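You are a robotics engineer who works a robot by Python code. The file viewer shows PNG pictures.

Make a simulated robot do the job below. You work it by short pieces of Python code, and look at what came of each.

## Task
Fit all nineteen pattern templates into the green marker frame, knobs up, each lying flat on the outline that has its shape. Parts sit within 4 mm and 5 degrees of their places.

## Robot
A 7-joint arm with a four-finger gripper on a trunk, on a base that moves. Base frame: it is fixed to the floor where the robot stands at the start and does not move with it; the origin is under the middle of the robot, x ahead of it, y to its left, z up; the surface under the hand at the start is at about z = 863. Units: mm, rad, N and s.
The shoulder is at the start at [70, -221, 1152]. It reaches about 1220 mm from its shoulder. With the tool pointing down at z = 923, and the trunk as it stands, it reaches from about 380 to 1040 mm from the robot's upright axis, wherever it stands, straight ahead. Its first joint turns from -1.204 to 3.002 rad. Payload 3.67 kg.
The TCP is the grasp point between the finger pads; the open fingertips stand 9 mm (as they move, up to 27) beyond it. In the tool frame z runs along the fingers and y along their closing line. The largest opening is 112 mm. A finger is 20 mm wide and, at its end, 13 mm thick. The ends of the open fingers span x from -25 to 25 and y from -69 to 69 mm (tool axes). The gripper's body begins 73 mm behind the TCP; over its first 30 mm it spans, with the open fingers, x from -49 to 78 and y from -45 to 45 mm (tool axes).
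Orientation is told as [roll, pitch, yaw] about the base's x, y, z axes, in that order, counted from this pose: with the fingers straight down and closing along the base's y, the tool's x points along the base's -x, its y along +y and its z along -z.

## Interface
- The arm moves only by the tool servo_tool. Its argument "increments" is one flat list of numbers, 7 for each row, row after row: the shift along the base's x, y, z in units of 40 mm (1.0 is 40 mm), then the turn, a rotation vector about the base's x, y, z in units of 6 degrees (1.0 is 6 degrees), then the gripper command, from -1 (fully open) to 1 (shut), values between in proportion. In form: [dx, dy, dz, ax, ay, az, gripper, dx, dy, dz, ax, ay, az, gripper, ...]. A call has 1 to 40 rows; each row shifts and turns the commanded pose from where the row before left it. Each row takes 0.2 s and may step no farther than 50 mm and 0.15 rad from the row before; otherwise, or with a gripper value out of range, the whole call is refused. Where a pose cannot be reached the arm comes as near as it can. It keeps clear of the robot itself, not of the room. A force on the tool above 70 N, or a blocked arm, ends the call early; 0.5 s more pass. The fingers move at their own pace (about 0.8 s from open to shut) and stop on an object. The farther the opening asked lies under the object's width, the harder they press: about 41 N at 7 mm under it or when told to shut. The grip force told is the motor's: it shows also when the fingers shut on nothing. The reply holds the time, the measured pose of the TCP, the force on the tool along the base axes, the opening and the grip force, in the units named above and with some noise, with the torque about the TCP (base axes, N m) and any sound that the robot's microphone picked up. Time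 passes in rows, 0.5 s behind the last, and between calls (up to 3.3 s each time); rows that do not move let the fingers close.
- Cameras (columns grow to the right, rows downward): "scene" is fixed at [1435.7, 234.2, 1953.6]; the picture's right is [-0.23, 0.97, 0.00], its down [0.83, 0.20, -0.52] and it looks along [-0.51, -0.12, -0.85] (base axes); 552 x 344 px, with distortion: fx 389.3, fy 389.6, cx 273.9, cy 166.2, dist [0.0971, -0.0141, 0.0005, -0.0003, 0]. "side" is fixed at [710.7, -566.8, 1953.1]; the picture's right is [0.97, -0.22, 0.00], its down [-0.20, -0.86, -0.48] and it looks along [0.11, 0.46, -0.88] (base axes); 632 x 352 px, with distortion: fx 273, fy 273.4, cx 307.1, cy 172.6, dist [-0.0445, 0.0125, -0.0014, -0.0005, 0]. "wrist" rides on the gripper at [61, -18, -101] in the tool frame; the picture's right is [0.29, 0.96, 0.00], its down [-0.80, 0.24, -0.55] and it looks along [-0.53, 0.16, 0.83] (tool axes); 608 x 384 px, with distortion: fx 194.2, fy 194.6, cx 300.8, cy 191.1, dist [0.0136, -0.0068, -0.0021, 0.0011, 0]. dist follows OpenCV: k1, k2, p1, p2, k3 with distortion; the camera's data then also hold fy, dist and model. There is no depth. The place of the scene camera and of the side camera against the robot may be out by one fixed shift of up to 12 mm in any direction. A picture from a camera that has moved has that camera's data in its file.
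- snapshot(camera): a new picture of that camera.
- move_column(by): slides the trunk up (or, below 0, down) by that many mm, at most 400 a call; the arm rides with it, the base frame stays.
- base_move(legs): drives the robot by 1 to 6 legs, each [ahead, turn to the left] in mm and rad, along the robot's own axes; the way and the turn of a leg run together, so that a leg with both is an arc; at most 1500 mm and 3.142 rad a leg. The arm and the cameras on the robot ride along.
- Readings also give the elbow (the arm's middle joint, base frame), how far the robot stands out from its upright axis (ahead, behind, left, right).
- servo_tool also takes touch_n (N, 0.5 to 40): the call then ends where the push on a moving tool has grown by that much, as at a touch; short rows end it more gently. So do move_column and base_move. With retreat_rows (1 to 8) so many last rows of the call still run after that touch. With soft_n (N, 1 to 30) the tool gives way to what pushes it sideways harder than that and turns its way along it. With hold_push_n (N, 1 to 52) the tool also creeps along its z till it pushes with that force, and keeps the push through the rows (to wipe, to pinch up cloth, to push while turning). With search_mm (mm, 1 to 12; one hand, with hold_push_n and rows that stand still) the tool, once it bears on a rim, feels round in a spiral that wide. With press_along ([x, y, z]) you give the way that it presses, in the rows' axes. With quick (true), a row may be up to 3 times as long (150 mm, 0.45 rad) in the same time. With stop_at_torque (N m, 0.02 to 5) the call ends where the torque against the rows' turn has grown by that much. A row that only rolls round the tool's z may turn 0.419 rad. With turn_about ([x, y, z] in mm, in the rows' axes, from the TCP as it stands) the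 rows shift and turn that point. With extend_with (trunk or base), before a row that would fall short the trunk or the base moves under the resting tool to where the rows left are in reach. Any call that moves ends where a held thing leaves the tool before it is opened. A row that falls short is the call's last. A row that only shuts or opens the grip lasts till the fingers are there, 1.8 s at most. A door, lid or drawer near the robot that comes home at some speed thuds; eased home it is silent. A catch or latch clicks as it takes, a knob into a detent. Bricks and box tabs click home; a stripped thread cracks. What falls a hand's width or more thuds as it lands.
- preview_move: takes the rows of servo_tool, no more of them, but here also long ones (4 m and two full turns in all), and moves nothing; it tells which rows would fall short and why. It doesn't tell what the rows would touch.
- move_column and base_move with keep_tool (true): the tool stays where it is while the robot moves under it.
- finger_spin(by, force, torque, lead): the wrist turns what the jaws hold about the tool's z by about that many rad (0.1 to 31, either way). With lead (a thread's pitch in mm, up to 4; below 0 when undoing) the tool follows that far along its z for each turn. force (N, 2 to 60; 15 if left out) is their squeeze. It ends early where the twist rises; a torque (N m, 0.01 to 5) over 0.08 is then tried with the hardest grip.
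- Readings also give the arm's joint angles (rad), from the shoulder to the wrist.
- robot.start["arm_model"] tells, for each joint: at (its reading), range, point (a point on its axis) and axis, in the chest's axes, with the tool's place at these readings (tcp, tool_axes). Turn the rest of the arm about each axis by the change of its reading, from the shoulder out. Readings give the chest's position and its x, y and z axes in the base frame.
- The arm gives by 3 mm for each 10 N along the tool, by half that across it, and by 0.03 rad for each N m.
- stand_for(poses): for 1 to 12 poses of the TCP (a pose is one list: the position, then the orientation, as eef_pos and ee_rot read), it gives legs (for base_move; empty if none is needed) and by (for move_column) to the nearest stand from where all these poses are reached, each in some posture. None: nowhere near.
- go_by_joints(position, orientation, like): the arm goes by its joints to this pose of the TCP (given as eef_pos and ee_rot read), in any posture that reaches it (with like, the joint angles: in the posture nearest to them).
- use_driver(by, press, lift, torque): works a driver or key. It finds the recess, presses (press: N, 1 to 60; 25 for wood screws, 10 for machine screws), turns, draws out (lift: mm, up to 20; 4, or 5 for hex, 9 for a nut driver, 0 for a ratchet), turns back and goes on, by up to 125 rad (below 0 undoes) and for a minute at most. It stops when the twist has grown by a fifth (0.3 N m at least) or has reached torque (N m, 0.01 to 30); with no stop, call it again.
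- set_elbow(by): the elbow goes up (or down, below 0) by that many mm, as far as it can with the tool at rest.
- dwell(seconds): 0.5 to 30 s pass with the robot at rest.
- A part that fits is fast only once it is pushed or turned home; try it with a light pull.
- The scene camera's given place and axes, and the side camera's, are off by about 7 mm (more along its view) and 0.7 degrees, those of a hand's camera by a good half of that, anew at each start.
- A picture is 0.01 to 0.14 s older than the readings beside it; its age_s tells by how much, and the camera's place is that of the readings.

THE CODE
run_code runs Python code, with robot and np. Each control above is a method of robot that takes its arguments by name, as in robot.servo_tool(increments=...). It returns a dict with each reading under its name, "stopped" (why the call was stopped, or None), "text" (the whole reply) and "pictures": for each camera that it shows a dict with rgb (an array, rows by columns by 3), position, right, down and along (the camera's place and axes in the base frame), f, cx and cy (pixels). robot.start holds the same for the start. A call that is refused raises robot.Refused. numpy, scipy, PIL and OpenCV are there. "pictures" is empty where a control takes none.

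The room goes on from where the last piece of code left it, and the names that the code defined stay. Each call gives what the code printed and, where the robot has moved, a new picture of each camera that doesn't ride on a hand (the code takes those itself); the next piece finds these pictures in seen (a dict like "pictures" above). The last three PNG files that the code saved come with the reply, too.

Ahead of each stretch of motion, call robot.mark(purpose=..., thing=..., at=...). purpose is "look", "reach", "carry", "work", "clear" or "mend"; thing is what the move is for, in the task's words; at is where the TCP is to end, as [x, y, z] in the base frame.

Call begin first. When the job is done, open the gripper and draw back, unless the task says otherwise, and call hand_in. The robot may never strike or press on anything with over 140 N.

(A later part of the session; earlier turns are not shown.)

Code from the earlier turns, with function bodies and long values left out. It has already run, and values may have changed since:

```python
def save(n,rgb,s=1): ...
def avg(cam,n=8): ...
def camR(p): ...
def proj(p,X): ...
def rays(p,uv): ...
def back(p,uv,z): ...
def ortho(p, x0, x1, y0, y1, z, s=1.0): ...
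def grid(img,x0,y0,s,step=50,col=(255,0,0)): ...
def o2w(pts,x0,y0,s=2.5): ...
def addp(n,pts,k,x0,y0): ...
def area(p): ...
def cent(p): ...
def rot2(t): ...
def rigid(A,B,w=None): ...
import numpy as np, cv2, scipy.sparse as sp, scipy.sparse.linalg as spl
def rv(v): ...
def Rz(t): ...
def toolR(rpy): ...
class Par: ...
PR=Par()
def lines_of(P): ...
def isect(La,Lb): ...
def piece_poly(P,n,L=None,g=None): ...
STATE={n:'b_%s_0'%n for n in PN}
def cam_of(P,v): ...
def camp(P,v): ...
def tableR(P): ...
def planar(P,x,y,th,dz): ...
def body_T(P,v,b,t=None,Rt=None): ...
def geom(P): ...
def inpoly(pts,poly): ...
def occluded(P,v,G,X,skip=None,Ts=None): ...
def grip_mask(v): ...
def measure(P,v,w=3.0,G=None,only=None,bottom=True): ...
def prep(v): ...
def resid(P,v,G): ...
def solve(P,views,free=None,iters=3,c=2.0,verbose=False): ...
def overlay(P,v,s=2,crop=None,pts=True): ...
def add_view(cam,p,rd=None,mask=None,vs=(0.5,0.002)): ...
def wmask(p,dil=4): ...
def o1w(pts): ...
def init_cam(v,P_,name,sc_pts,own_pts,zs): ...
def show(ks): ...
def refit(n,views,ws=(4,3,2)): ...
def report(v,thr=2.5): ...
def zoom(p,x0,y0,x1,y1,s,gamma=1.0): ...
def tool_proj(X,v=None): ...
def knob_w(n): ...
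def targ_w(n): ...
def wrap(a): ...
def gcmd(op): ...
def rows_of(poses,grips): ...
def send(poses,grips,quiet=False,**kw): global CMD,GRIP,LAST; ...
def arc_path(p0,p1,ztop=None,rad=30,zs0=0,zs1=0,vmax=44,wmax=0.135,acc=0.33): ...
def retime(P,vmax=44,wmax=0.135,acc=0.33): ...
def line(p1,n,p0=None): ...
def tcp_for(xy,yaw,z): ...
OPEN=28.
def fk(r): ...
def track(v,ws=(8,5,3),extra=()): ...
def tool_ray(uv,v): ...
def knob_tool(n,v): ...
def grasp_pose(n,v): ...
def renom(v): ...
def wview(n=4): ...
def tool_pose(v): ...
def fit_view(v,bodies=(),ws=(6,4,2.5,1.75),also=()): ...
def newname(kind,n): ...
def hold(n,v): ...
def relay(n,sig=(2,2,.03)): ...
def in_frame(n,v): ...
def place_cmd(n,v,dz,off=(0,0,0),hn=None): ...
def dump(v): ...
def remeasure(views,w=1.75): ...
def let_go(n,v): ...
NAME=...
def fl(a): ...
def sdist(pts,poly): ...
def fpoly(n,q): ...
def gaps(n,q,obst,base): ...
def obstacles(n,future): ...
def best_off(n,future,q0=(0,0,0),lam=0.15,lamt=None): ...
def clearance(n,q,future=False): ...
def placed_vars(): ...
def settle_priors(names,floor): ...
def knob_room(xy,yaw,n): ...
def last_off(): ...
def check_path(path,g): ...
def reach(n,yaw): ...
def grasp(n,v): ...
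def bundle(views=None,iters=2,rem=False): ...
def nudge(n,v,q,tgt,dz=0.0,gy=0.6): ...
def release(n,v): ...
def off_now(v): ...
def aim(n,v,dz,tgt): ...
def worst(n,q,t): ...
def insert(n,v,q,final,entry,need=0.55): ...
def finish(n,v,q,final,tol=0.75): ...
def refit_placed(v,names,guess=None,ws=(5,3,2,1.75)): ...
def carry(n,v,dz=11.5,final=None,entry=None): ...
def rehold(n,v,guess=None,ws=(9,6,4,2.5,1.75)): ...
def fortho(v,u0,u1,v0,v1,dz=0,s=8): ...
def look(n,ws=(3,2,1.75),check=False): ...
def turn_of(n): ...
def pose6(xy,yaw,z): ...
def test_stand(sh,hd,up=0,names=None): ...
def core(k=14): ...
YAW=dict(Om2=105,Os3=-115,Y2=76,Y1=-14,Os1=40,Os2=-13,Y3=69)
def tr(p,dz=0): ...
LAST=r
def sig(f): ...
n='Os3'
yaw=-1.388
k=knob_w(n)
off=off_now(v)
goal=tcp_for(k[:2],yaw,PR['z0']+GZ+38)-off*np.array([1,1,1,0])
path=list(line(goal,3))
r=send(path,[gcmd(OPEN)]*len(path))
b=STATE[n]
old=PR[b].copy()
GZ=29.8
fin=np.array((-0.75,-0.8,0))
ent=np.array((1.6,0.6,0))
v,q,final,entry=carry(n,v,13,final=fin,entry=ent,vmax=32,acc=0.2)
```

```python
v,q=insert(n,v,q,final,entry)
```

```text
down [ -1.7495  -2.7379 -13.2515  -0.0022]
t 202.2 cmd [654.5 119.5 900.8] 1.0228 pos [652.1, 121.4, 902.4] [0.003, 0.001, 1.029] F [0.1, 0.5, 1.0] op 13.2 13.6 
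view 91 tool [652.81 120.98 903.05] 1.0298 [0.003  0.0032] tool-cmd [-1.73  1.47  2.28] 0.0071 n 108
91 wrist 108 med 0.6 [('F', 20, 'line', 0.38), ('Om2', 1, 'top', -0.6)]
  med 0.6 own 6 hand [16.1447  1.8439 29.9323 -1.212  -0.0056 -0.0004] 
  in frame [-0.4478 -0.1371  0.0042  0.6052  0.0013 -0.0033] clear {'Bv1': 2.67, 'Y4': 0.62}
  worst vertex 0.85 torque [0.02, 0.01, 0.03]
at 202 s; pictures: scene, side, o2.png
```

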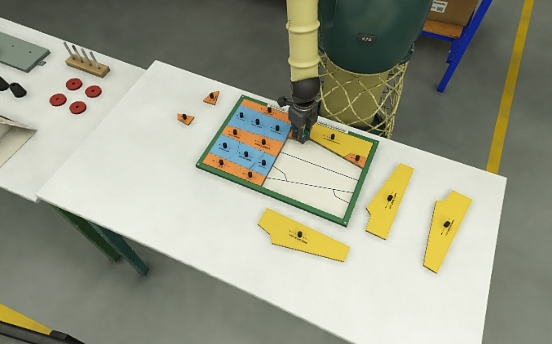

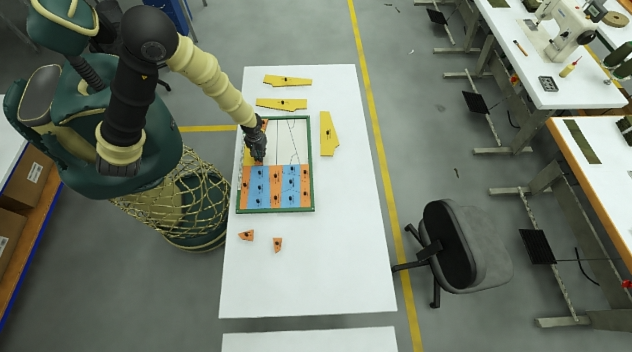

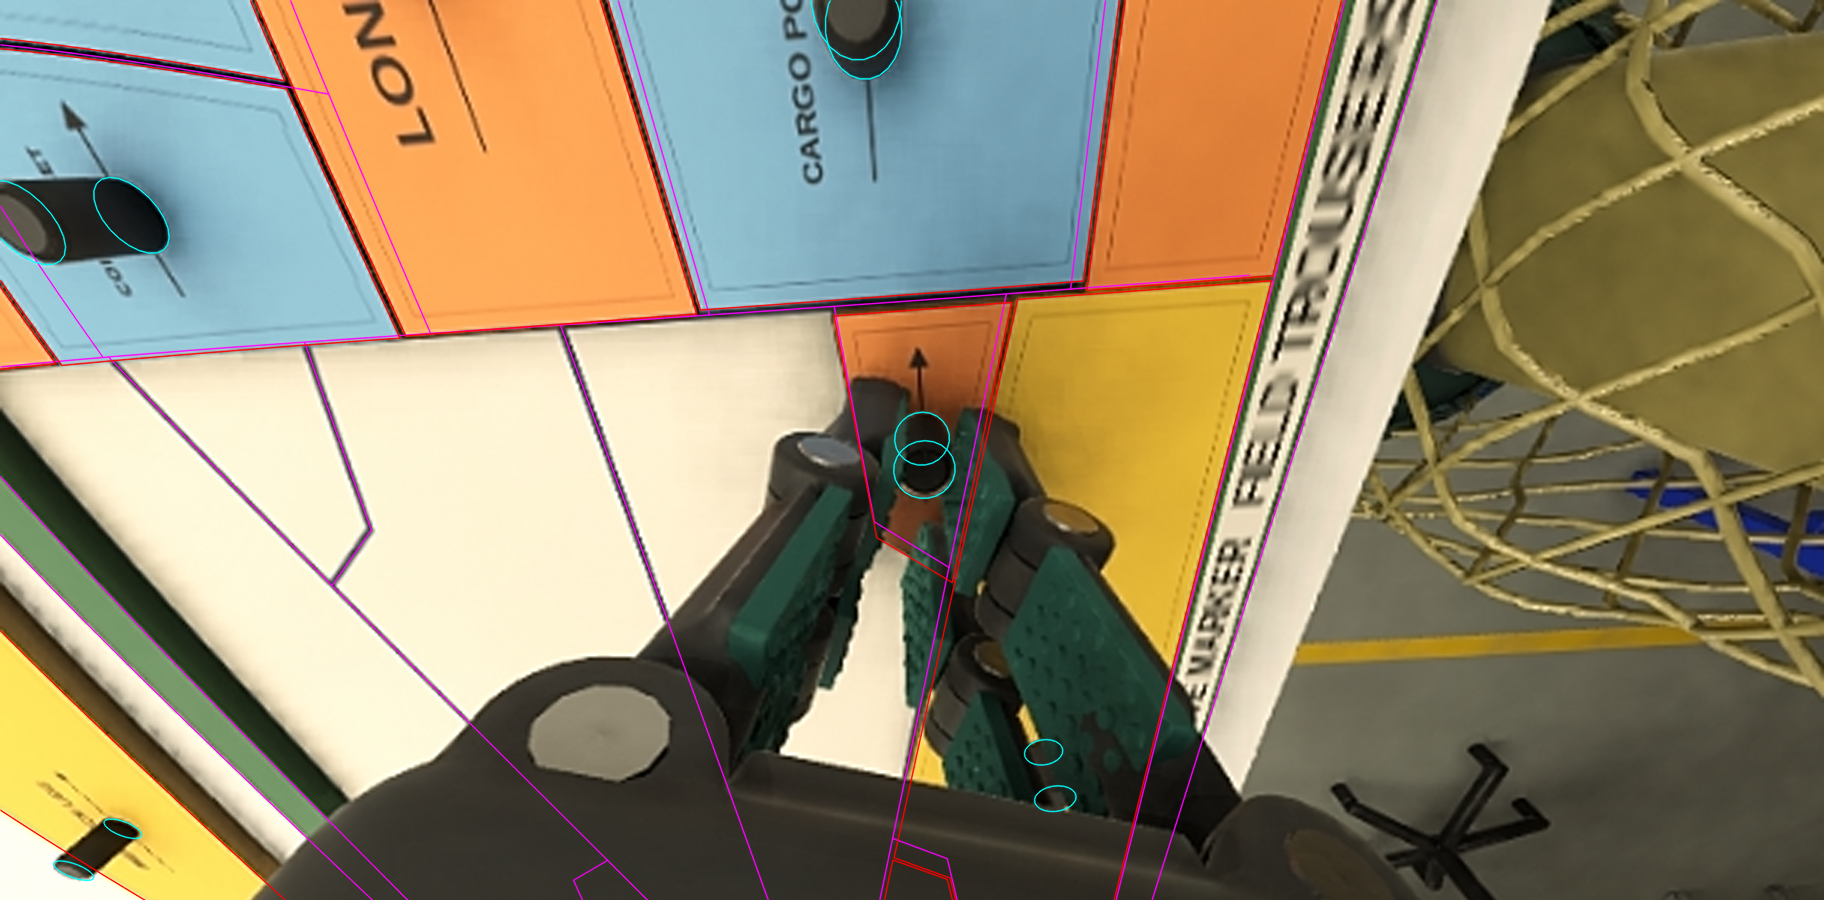

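```python
v=finish(n,v,q,final,tol=1.0)
bundle(core())
for m in ['Y4','Os4','Os3','Ol','Bv1','Om3','Bq2','Om2']: print(m,np.round(PR[STATE[m]],3))
n='Y2'
for f in [(0,0,0),(-0.4,0,0),(-0.5,-0.3,0),(1.8,0,0),(2.5,0,0)]: print(f,clearance(n,np.array(f),True))
print(best_off(n,True))
print(np.round(piece_poly(PR,'Y2'),1), np.degrees(turn_of(n)))
```

```text
t 203.3 cmd [654.5 119.5 938.8] 1.0228 pos [652.2, 121.4, 940.2] [0.003, 0.002, 1.024] F [-0.4, 0.1, -1.1] op 28.1 0.1 
view 92 tool [652.25 120.61 940.04] 1.0242 [0.0025 0.0026] tool-cmd [-2.29  1.1   1.27] 0.0014 n 124
92 wrist 124 med 0.65 [('F', 20, 'line', 0.28), ('Os3', 2, 'top', -0.59), ('Bq2', 1, 'top', -0.54), ('Y1', 5, 'top', 0.51), ('Y1', 17, 'seam', 0.81), ('Y1', 17, 'seam', 0.56)]
placed Os3 [-0.4478 -0.1371  0.0042] -> [-0.7352 -0.224  -0.0008] {'Bv1': 2.48, 'Y4': 0.45} | neighbours moved {'Bv1': [-0.025, 0.021, 0.002], 'Y4': [0.275, 0.012, -0.002]}
bundle 45 0.495 10 s {'z0': 858.47, 'zq': 0.72, 'zs': 5.4, 'th': 8.15, 'hr': 13.9, 'wr': 15.23, 'hu': 150.74, 'hv': 240.82, 'g': 0.51, 'eb': 0.7, 'sl': 3.52} [-1.2476  0.7253 -0.5828  0.0079  0.0055  0.0013] [722.2196  96.2768  -0.1863]
Y4 [-0.102 -0.534 -0.004]
Os4 [-0.012 -0.322  0.003]
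Os3 [-0.756 -0.225 -0.001]
Ol [-0.292 -0.401  0.003]
Bv1 [-0.607 -1.916  0.006]
Om3 [-0.279 -0.857  0.008]
Bq2 [-0.177 -0.014  0.006]
Om2 [-0.169 -0.331 -0.001]
(0, 0, 0) {'rail': 0.81, 'Bv1': 2.56, 'Os3': 1.51, 'Y1': 0.88, 'Os4': 0.71, 'Om3': 1.71, 'Y4': 0.6}
(-0.4, 0, 0) {'rail': 0.81, 'Bv1': 2.56, 'Os3': 1.24, 'Y1': 1.28, 'Os4': 0.32, 'Om3': 1.71, 'Y4': 0.21}
(-0.5, -0.3, 0) {'rail': 1.11, 'Bv1': 2.26, 'Os3': 0.97, 'Y1': 1.38, 'Os4': 0.28, 'Om3': 1.41, 'Y4': 0.17}
(1.8, 0, 0) {'rail': 0.81, 'Bv1': 2.56, 'Os3': 2.64, 'Y1': -0.15, 'Os4': 2.47, 'Om3': 1.69, 'Y4': 2.36}
(2.5, 0, 0) {'rail': 0.81, 'Bv1': 2.56, 'Os3': 3.08, 'Y1': -0.15, 'Os4': 3.16, 'Om3': 1.69, 'Y4': 3.05}
[ 0.03064062 -0.42734811 -0.00057502]
[[  35.6 -127.5]
 [  35.5  141.7]
 [  -9.5  141.7]
 [ -49.4  -57.8]
 [ -29.4  -73.8]
 [ -25.5 -127.5]] -86.82457298501875
at 203 s; pictures: scene, side, o3.png
```

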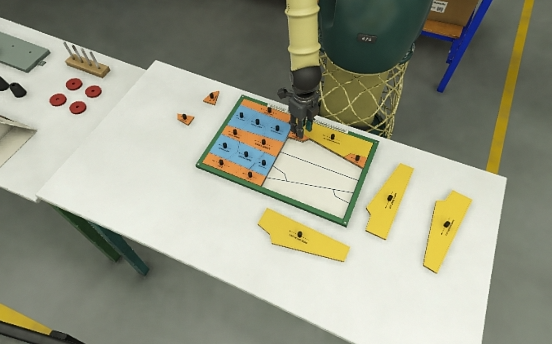

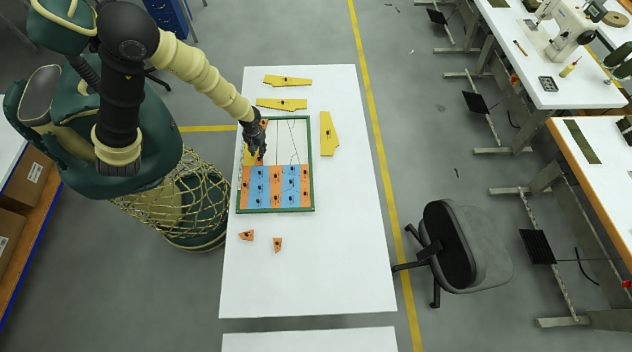

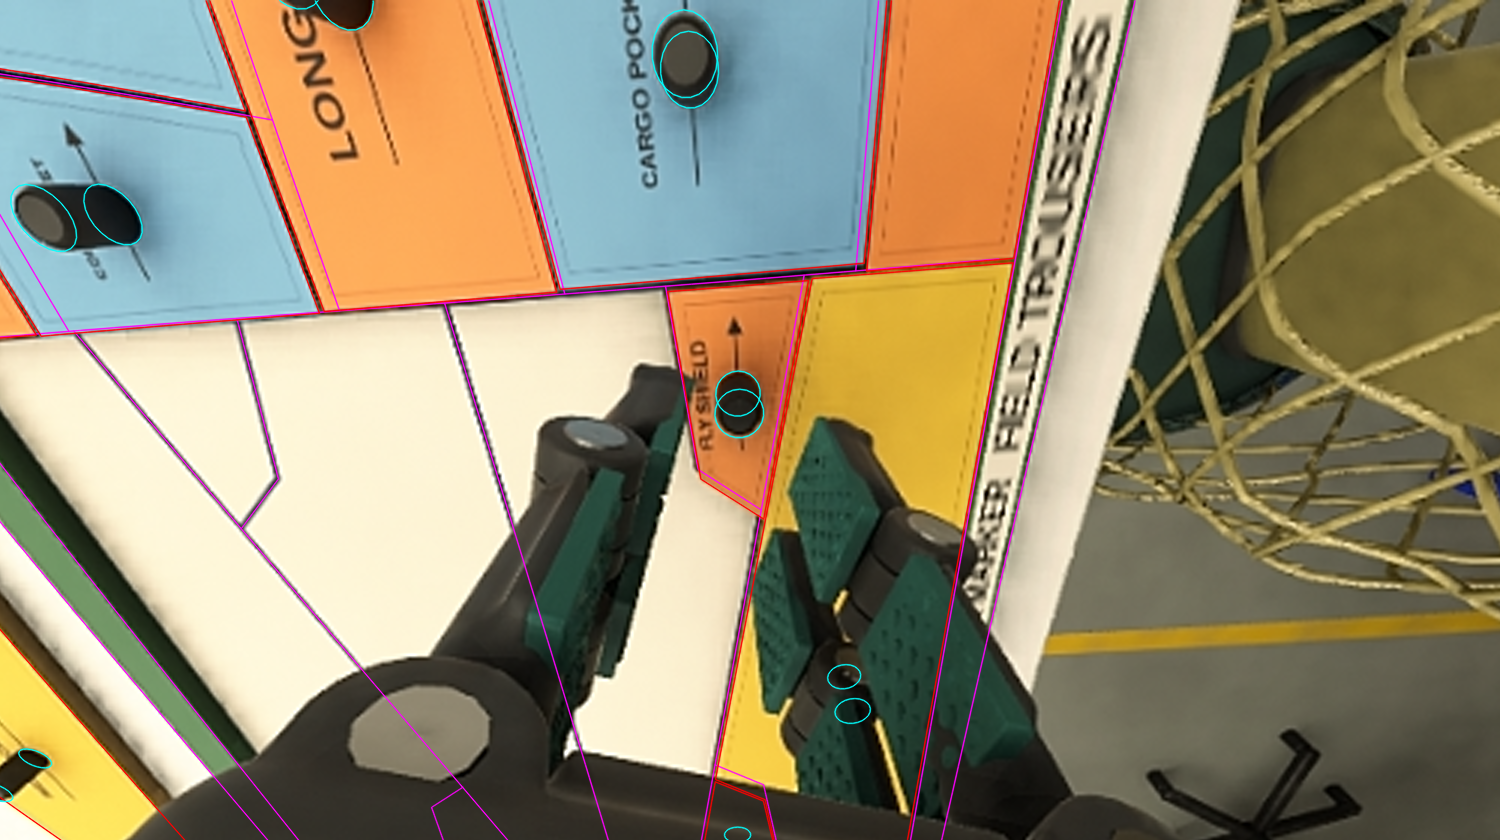

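```python
n='Y2'; HOLD=gcmd(9.0)
v=reach(n,np.radians(YAW[n]),vmax=40,acc=0.25)
```

```text
room pick (99, None)
t 206.7 cmd [820.  442.8 933. ] 1.3265 pos [819.1, 444.9, 935.3] [0.008, 0.007, 1.33] F [-0.2, 0.6, 0.8] op 28.1 0.1 
view 93 tool [819.25 445.08 934.56] 1.3297 [0.0056 0.0088] tool-cmd [-0.77  2.3   1.61] 0.0033 n 42
93 wrist 42 med 0.58 [('F', 38, 'routb', 1.08), ('F', 38, 'routb', 0.75), ('Y4', 3, 'top', 0.51)]
med 0.58 own edges 11 rms px 0.09 max 0.25 moved [ 0.309  0.162 -0.   ] knob [15.6  0.7 68.2]
at 207 s; pictures: scene, side, o1.png
```

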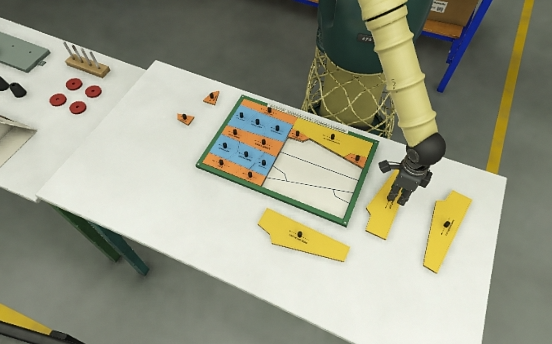

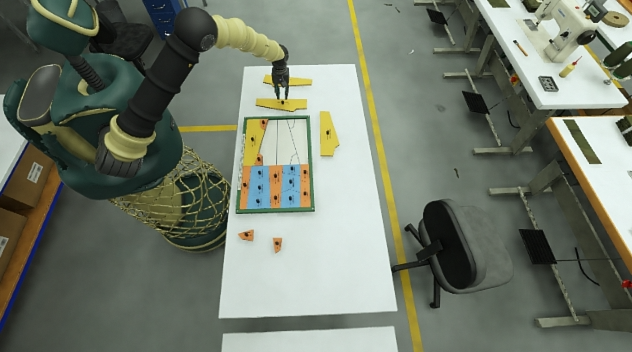

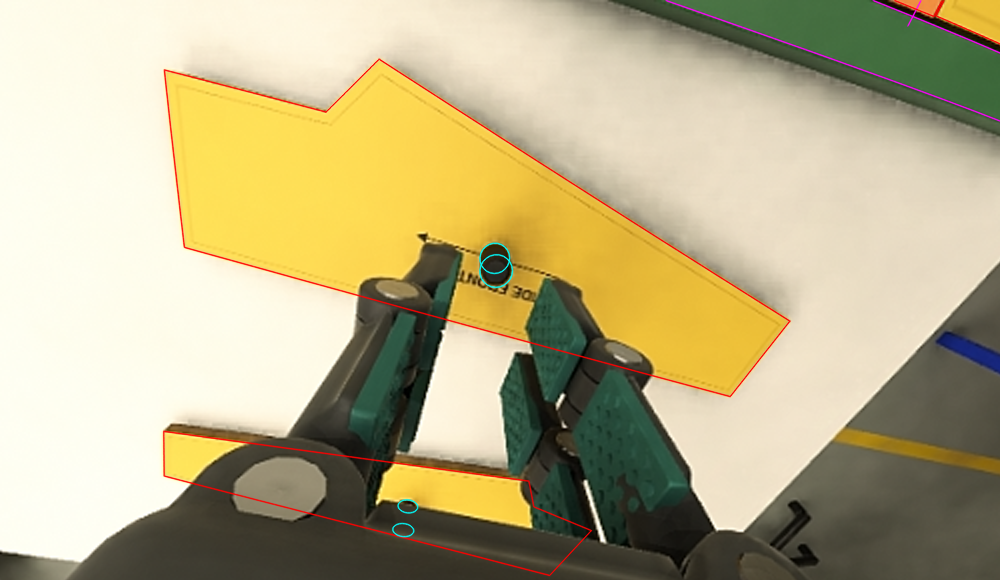

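```python
v=grasp(n,v)
print(LAST['opening'],LAST['finger_force'])
fin=np.array((-0.1,-0.45,0)); ent=np.array((2.0,-0.45,0))
v,q,final,entry=carry(n,v,13,final=fin,entry=ent,vmax=32,acc=0.2)
```

```text
t 208.3 cmd [819.9 441.8 894.6] 1.3265 pos [817.2, 443.7, 896.6] [0.008, 0.007, 1.33] F [-0.6, 0.0, -0.2] op 13.0 17.8 
view 94 tool [819.25 443.82 896.48] 1.3308 [0.0063 0.0101] tool-cmd [-0.66  2.01  1.92] 0.0044 n 32
94 wrist 32 med 0.4 [('F', 30, 'rout', -0.61), ('F', 38, 'routb', 0.89)]
shift in grasp [ 0.84  -0.176  0.002] knob [14.7  0.3 30.1]
13.0 17.8
final [-0.1  -0.45  0.  ] {'rail': 1.26, 'Bv1': 2.11, 'Os3': 1.1, 'Y1': 0.98, 'Os4': 0.7, 'Om3': 1.26, 'Y4': 0.59} entry [ 2.   -0.45  0.  ] {'rail': 1.26, 'Bv1': 2.11, 'Os3': 2.41, 'Os4': 2.76, 'Om3': 1.24, 'Y4': 2.65} room (65.2, 'Y4')
t 212.2 cmd [726.9 194.5 914.3] -0.1881 pos [724.5, 195.5, 915.8] [0.002, 0.003, -0.185] F [-0.1, 0.0, -0.8] op 13.0 17.1 
  in-hand change [ 0.022 -0.003 -0.02   0.     0.001  0.001] +- [0.027 0.069 0.052 0.    0.001 0.003]
view 95 tool [724.81 195.55 915.71] -0.1846 [0.0012 0.0026] tool-cmd [-2.06  1.07  1.38] 0.0035 n 146
95 wrist 146 med 0.99 [('Os3', 0, 'top', 0.46), ('Os3', 9, 'seam', 0.43), ('Os3', 9, 'seam', 0.61), ('Os3', 11, 'seam', -0.36), ('Os3', 11, 'seam', -0.43), ('Om2', 9, 'seam', -0.35), ('Y4', 2, 'top', -0.51), ('Y4', 2, 'top', -0.71), ('Y4', 4, 'top', 1.77), ('Y4', 4, 'top', 1.75), ('Y4', 13, 'seam', -0.27), ('Y4', 13, 'seam', -0.32), ('Y4', 14, 'seam', -0.77), ('Y4', 14, 'seam', -0.78), ('Y4', 16, 'seam', 1.24), ('Y4', 16, 'seam', 1.18)]
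  med 1.0 own 11 hand [16.845   0.7009 30.1331  0.0002 -0.0057 -0.0094] 
  in frame [ 1.3989  0.801   0.002  12.9242  0.0066 -0.0042] clear {'rail': -0.06, 'Bv1': 3.36, 'Os3': 3.01, 'Os4': 1.79, 'Om3': 2.56, 'Y4': 1.69}
at 212 s; pictures: scene, side, o2.png
```

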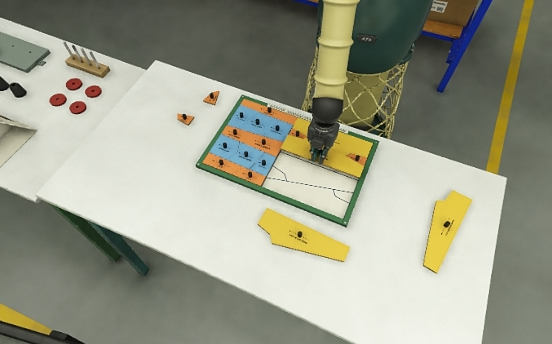

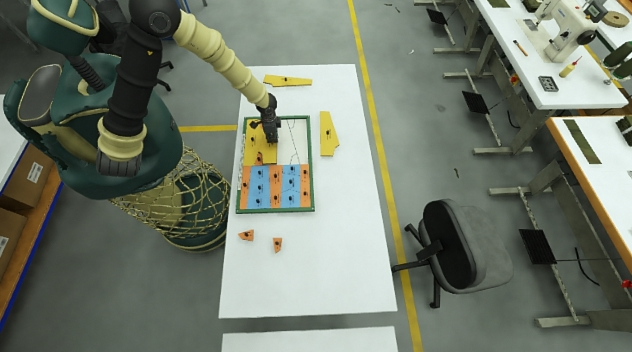

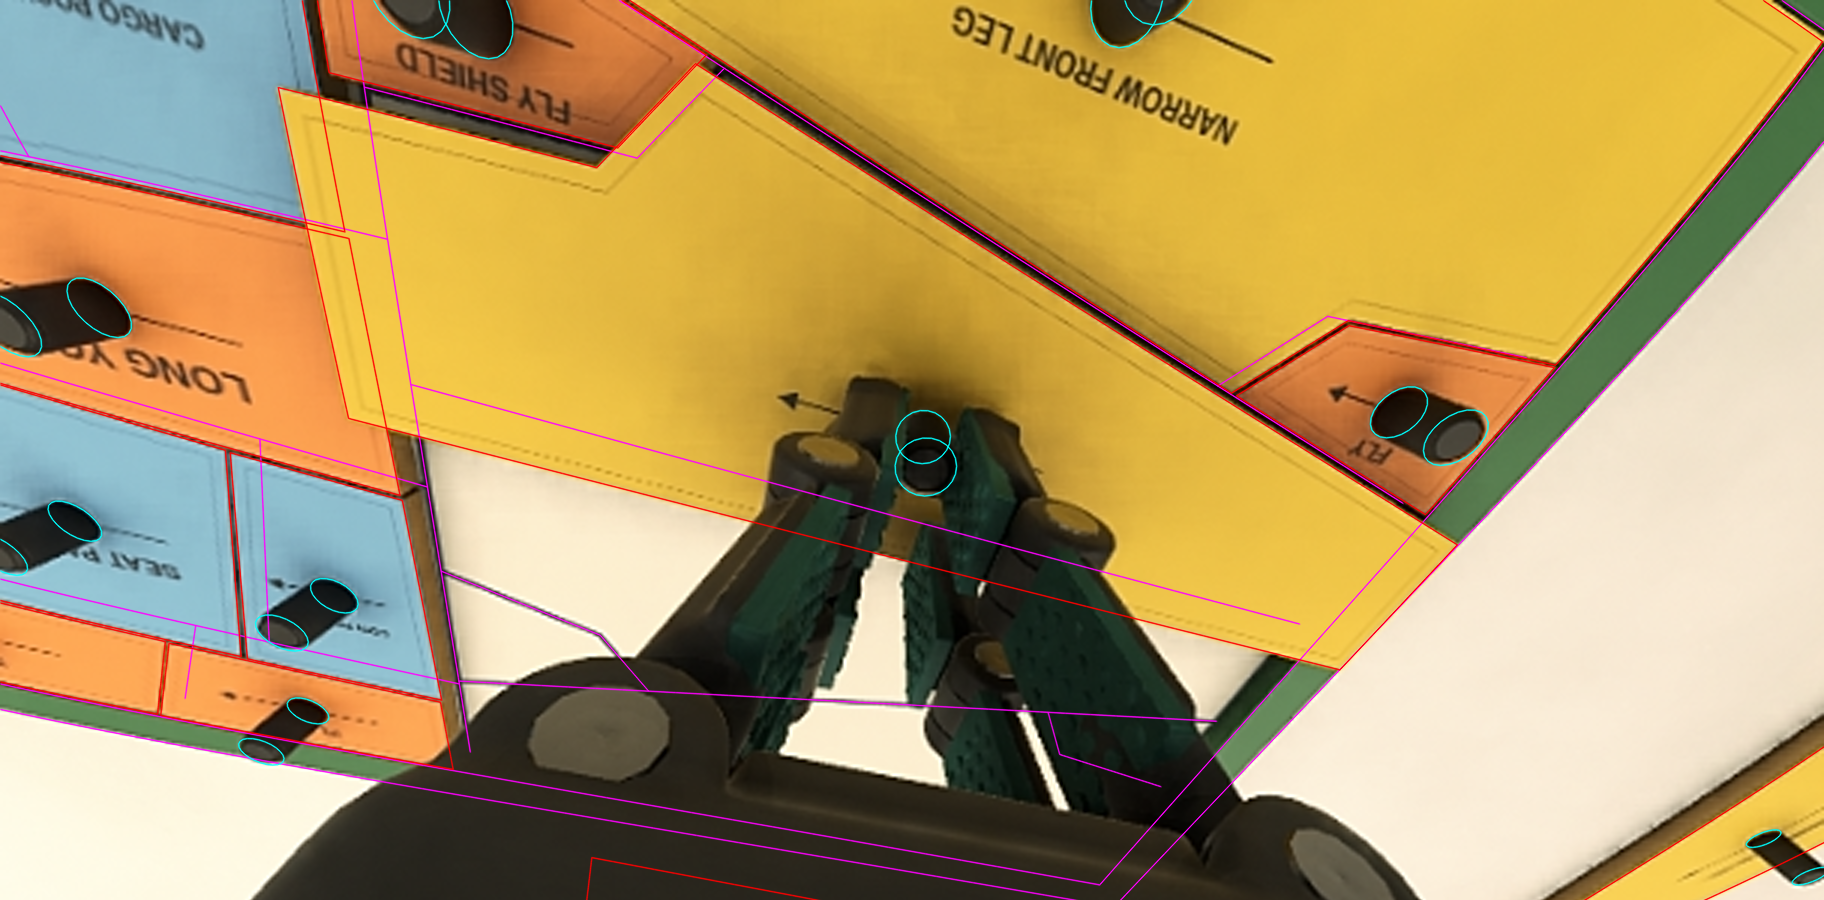

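```python
refit_placed(v,['Y4','Os3','Os4'])
q=in_frame(n,v); print(np.round(q,4),clearance(n,q), clearance(n,final,True))
```

```text
95 wrist 146 med 0.76 []
Y4 [-0.5855 -0.8541 -0.0001] +- [0.073 0.081 0.   ] 10 {'rail': 0.21, 'Bv1': 2.08, 'Os3': 0.43, 'Ol': 0.35, 'Os4': 0.96}
Os3 [-0.8075 -0.0812  0.0022] +- [0.05  0.047 0.001] 7 {'Bv1': 2.68, 'Y4': 0.43}
Os4 [-0.4298 -0.3827  0.0039] +- [0.101 0.077 0.002] 7 {'rail': 1.1, 'Y4': 0.96}
[ 1.0655  0.803   0.0037 12.9185  0.0075 -0.0042] {'rail': -0.12, 'Bv1': 3.36, 'Os3': 2.79, 'Os4': 1.71, 'Om3': 2.63, 'Y4': 1.93} {'rail': 1.26, 'Bv1': 2.11, 'Os3': 1.04, 'Y1': 0.98, 'Os4': 1.06, 'Om3': 1.26, 'Y4': 1.27}
at 212 s; pictures: none, as the robot has not moved
```

```python
final=np.array((-0.45,-0.45,0.0)); print(clearance(n,final,True))
v,q=insert(n,v,q,final,entry)
```

```text
{'rail': 1.26, 'Bv1': 2.11, 'Os3': 0.83, 'Y1': 1.33, 'Os4': 0.71, 'Om3': 1.26, 'Y4': 0.92}
line up [ 0.383  -0.9122 -2.7179 -0.002 ]
t 212.8 cmd [727.3 193.6 911.6] -0.19 pos [725.7, 196.8, 912.1] [0.004, 0.003, -0.185] F [-0.3, 0.0, -0.5] op 13.0 18.2 
view 96 tool [725.   194.25 913.02] -0.1823 [0.0022 0.0018] tool-cmd [-2.25  0.69  1.41] 0.0077 n 146
96 wrist 146 med 0.8 []
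  med 0.78 own 11 hand [16.8445  0.7039 30.0971  0.0002 -0.0054 -0.0095] 
  in frame [ 1.8513 -0.4433  0.0043 10.2552  0.0075 -0.0028] clear {'rail': 1.1, 'Bv1': 2.11, 'Os3': 2.31, 'Os4': 2.66, 'Om3': 1.4, 'Y4': 2.9}
down [ -2.3751   0.614  -10.5556  -0.0018]
t 214.2 cmd [724.9 194.2 901.1] -0.1918 pos [723.4, 195.1, 902.0] [0.004, 0.003, -0.185] F [0.2, 0.0, -2.1] op 13.0 18.2 
view 97 tool [722.34 194.49 903.07] -0.1824 [0.002  0.0016] tool-cmd [-2.54  0.31  2.01] 0.0094 n 136
97 wrist 136 med 0.62 []
  med 0.57 own 11 hand [16.8341  0.726  30.0751  0.0001 -0.0052 -0.0088] 
  in frame [-0.7927 -0.6846  0.004   0.3243  0.0071 -0.0028] clear {'rail': 1.36, 'Bv1': 1.88, 'Os3': 0.47, 'Os4': 0.15, 'Om3': 1.17, 'Y4': 0.37}
  worst vertex 0.95 torque [-0.01, -0.03, -0.01]
at 214 s; pictures: scene, side, o2.png
```

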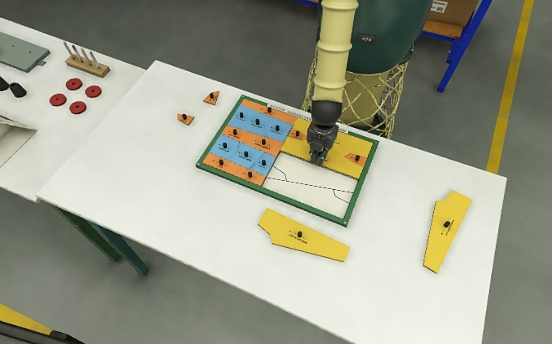

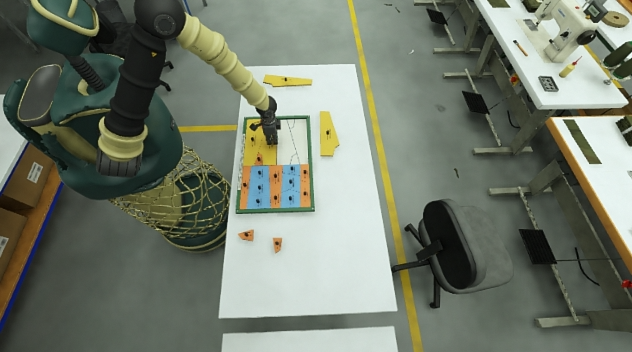

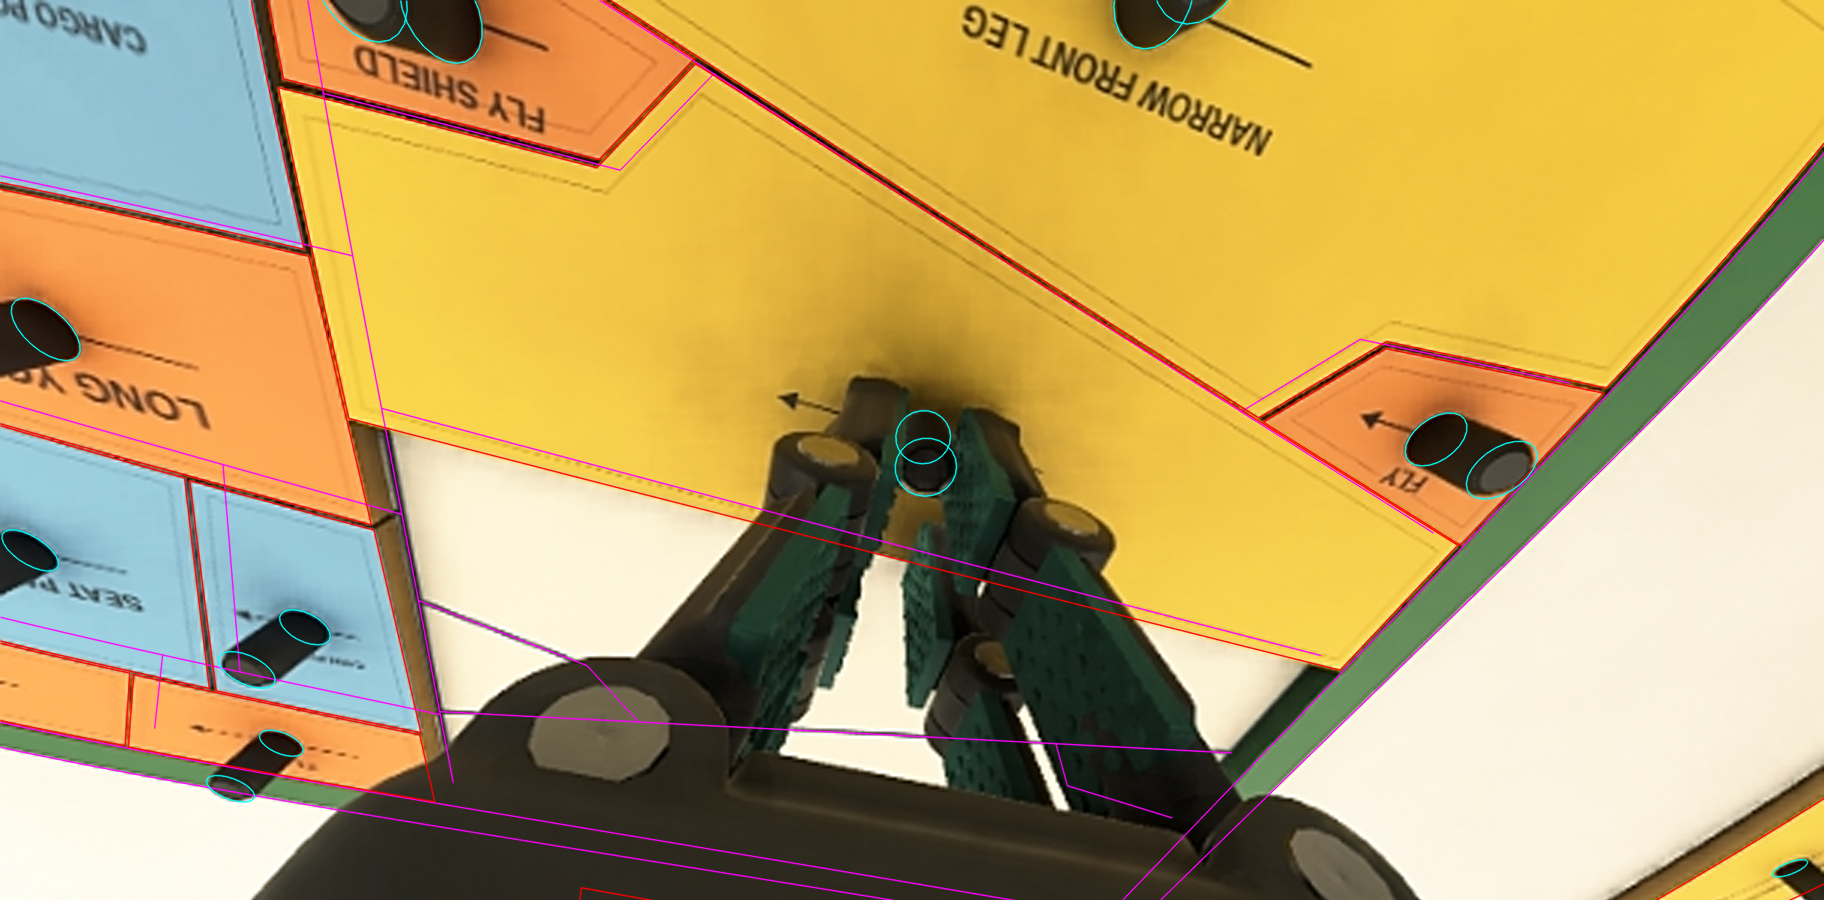

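```python
v=finish(n,v,q,final,tol=1.2)
bundle(core())
for m in ['Y4','Os4','Os3','Y2','Om3','Bq2','Om2']: print(m,np.round(PR[STATE[m]],3))
n='Y1'
for f in [(0,0,0),(-0.4,0,0),(-0.6,-0.3,0),(1.8,0,0)]: print(f,clearance(n,np.array(f),True))
print(best_off(n,True))
print(np.round(piece_poly(PR,'Y1'),1), np.degrees(turn_of(n)))
```

```text
t 215.5 cmd [724.9 194.2 939.1] -0.1918 pos [722.0, 195.4, 939.0] [0.003, 0.002, -0.193] F [-0.5, 0.0, -0.1] op 28.5 0.0 
view 98 tool [723.07 194.86 940.36] -0.1928 [0.0018 0.0018] tool-cmd [-1.81  0.68  1.31] -0.001 n 180
98 wrist 180 med 0.77 [('F', 25, 'rin', -0.77), ('F', 25, 'rin', -0.83), ('F', 26, 'rin', -0.66), ('Bc2', 10, 'seam', 0.77), ('Bv1', 0, 'top', -0.64), ('Bv1', 0, 'top', -0.58), ('Bq2', 11, 'seam', 0.35), ('Om2', 11, 'seam', 0.87), ('Om2', 11, 'seam', 0.58), ('Y2', 17, 'seam', -0.26), ('Om4', 1, 'top', -0.54)]
placed Y2 [-0.7927 -0.6846  0.004 ] -> [-0.5238  0.1068 -0.0046] {'rail': 0.66, 'Bv1': 2.7, 'Os3': 0.6, 'Os4': 0.48, 'Om3': 1.65, 'Y4': 0.39} | neighbours moved {'Bv1': [0.024, 0.068, -0.003], 'Os3': [0.054, 0.177, -0.005], 'Os4': [0.408, 0.169, -0.0], 'Om3': [0.108, 0.014, 0.0], 'Y4': [0.242, 0.368, -0.002]}
bundle 46 0.508 10 s {'z0': 858.56, 'zq': 0.73, 'zs': 5.39, 'th': 8.14, 'hr': 13.94, 'wr': 15.28, 'hu': 150.72, 'hv': 240.8, 'g': 0.5, 'eb': 0.68, 'sl': 3.53} [-1.2724  0.7192 -0.7139  0.0079  0.0054  0.0012] [722.2142  96.3687  -0.1863]
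Y4 [-0.329 -0.469 -0.002]
Os4 [-0.001 -0.187  0.004]
Os3 [-0.758  0.073 -0.003]
Y2 [-0.531  0.101 -0.005]
Om3 [-0.18  -0.854  0.008]
Bq2 [-0.174 -0.023  0.005]
Om2 [-0.127 -0.378 -0.001]
(0, 0, 0) {'rail': 0.78, 'Os1': 0.85, 'Os2': 0.85, 'Bq2': 0.92, 'Om3': 1.42, 'Y2': 0.72, 'Y3': 0.85}
(-0.4, 0, 0) {'rail': 0.78, 'Os1': 1.09, 'Os2': 1.24, 'Bq2': 0.92, 'Om3': 1.42, 'Y2': 0.32, 'Y3': 1.24}
(-0.6, -0.3, 0) {'rail': 1.08, 'Os1': 0.98, 'Os2': 1.5, 'Bq2': 0.63, 'Om3': 1.12, 'Y2': 0.12, 'Y3': 1.5}
(1.8, 0, 0) {'rail': 0.78, 'Os1': -0.9, 'Os2': -0.91, 'Bq2': 0.91, 'Om3': 1.42, 'Y2': 2.52, 'Y3': -0.91}
[-0.20654471 -0.04549823 -0.00159084]
[[  24.7 -126.2]
 [  36.9  -78.5]
 [  58.7  -61.4]
 [  12.7  143. ]
 [ -34.3  143. ]
 [ -34.3 -126.2]] 3.158672531402723
at 215 s; pictures: scene, side, o3.png
```

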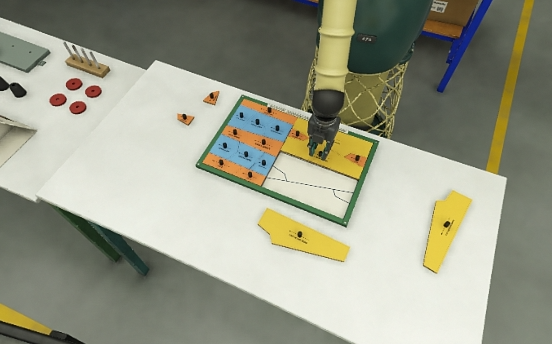

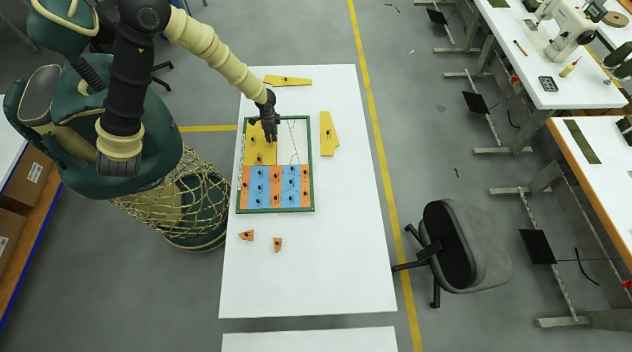

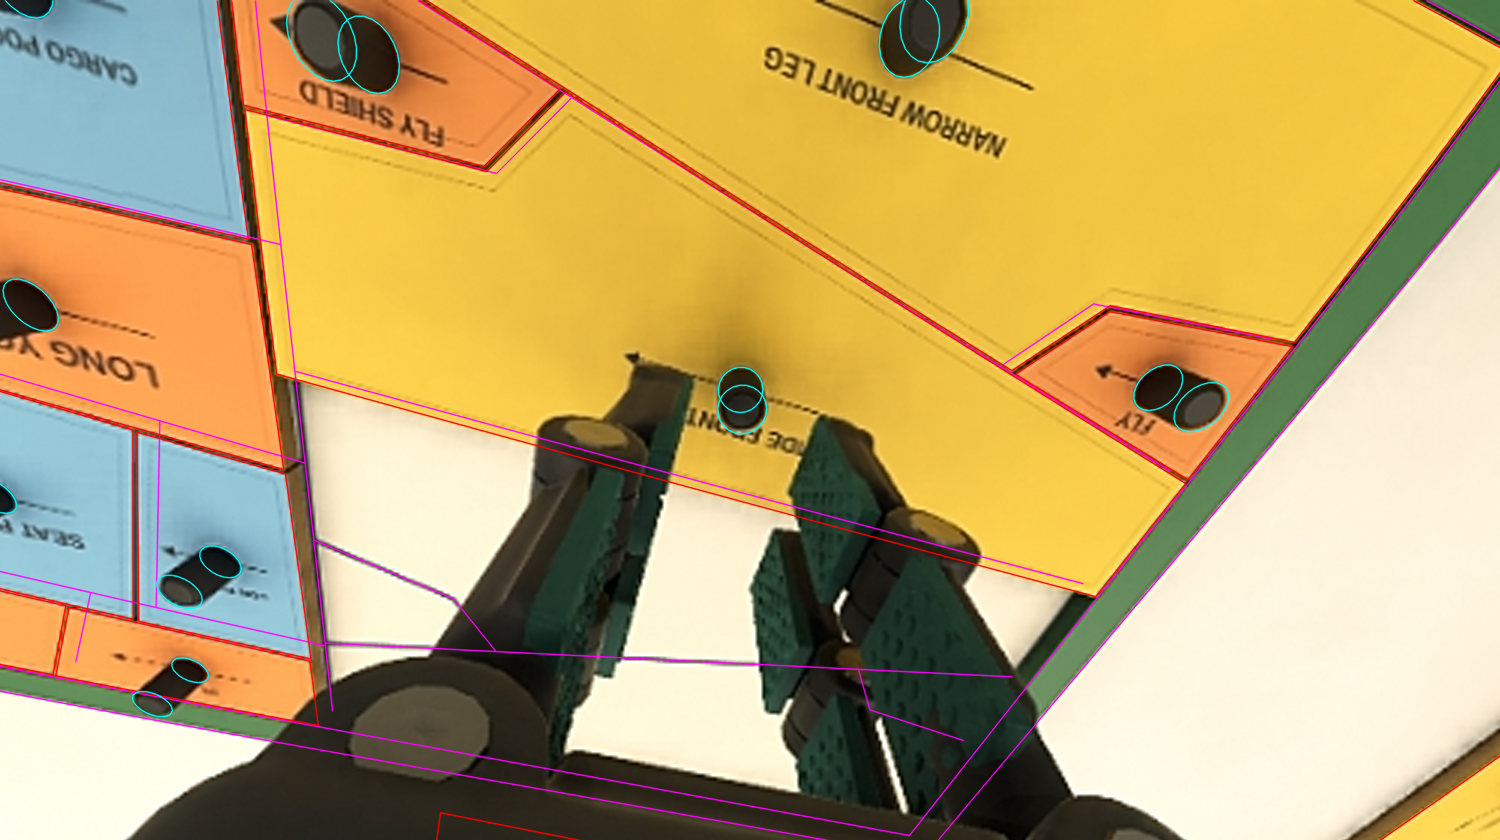

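```python
v=reach(n,np.radians(YAW[n]),vmax=40,acc=0.25)
```

```text
room pick (99, None)
t 218.3 cmd [1009.9  185.1  933.2] -0.2443 pos [1007.0, 185.1, 935.0] [0.01, 0.003, -0.239] F [0.0, 0.2, 0.1] op 28.5 0.2 
view 99 tool [1008.29  185.42  935.36] -0.2385 [0.0097 0.0054] tool-cmd [-1.64  0.28  2.13] 0.0058 n 32
99 wrist 32 med 0.3 [('F', 37, 'routb', 0.79), ('F', 37, 'routb', 0.67)]
med 0.3 own edges 11 rms px 0.05 max 0.13 moved [ 0.24  -0.442  0.001] knob [14.6 -0.5 68.7]
at 218 s; pictures: scene, side, o1.png
```

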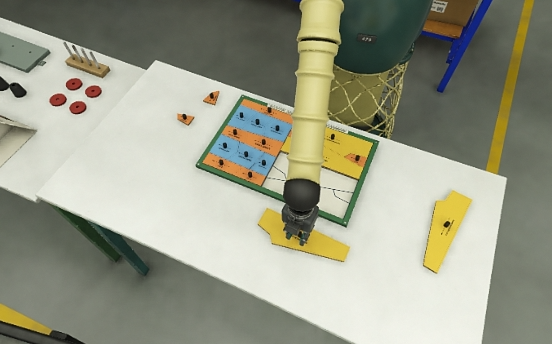

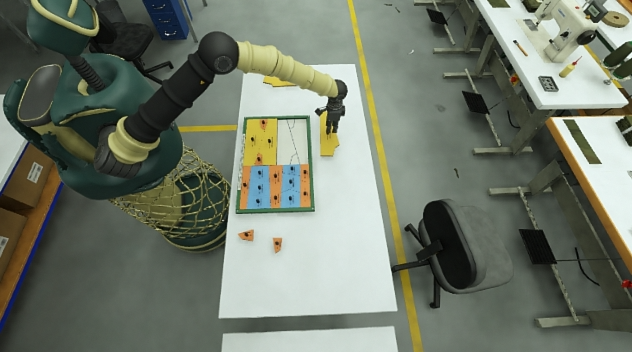

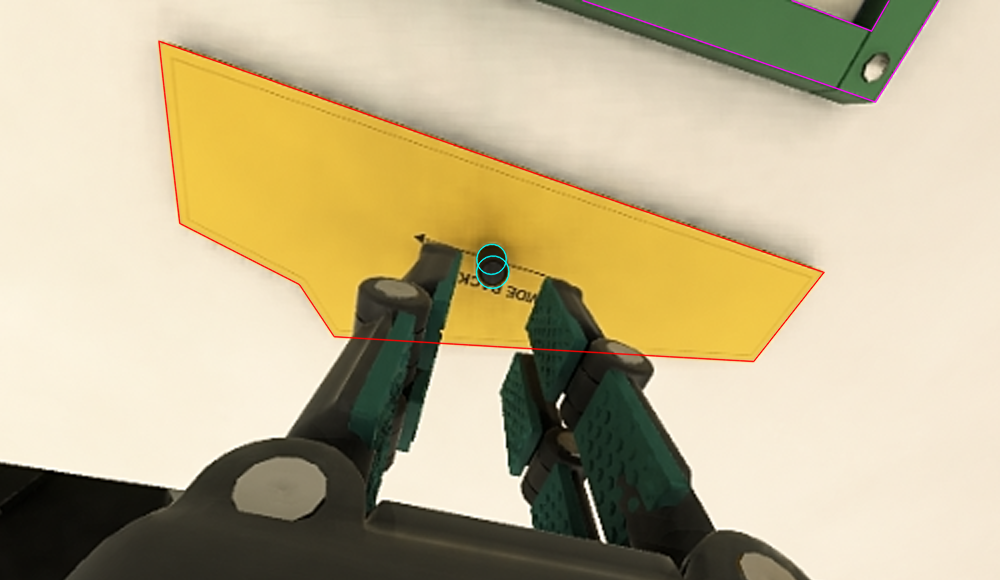

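```python
v=grasp(n,v)
print(LAST['opening'],LAST['finger_force'])
fin=np.array((-0.5,-0.1,-0.002)); ent=np.array((2.0,-0.1,0))
v,q,final,entry=carry(n,v,13,final=fin,entry=ent,vmax=32,acc=0.2)
```

```text
t 220.3 cmd [1009.8  184.   894.3] -0.2443 pos [1009.9, 183.9, 895.9] [0.01, 0.003, -0.239] F [-1.1, 0.2, 1.0] op 13.1 20.2 
view 100 tool [1008.58  184.4   896.48] -0.238 [0.0087 0.0036] tool-cmd [-1.24  0.39  2.19] 0.0064 n 28
100 wrist 28 med 0.32 [('F', 37, 'routb', 0.91), ('F', 37, 'routb', 0.76)]
shift in grasp [-0.124 -0.607  0.003] knob [15.4  0.2 29.8]
13.1 20.2
final [-0.5   -0.1   -0.002] {'rail': 0.81, 'Os1': 1.06, 'Os2': 1.08, 'Bq2': 0.78, 'Om3': 1.33, 'Y2': 0.51, 'Y3': 1.21} entry [ 2.  -0.1  0. ] {'rail': 0.88, 'Bq2': 0.81, 'Om3': 1.32, 'Y2': 2.72} room (54.6, 'Y2')
t 223.5 cmd [796.9 181.  914.2] -0.1903 pos [794.7, 182.4, 915.3] [0.005, 0.002, -0.19] F [-0.4, -0.2, -0.8] op 13.1 19.6 
  in-hand change [-0.006  0.051 -0.04  -0.    -0.     0.001] +- [0.037 0.133 0.048 0.    0.001 0.001]
view 101 tool [794.59 181.7  915.41] -0.1896 [0.0036 0.0043] tool-cmd [-2.28  0.66  1.22] 0.0008 n 122
101 wrist 122 med 0.58 [('F', 25, 'rin', -0.74), ('F', 26, 'rin', -0.77), ('Bc2', 11, 'seam', 0.32), ('Y2', 2, 'top', 0.51), ('Om4', 8, 'seam', -0.34)]
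  med 0.58 own 11 hand [17.1269 -0.3314 29.7879  0.0007 -0.009  -0.0031] 
  in frame [ 1.3402  0.4684 -0.0026 12.9086 -0.0015 -0.0051] clear {'rail': 0.22, 'Bq2': 1.32, 'Om3': 1.91, 'Y2': 2.43}
at 224 s; pictures: scene, side, o2.png
```

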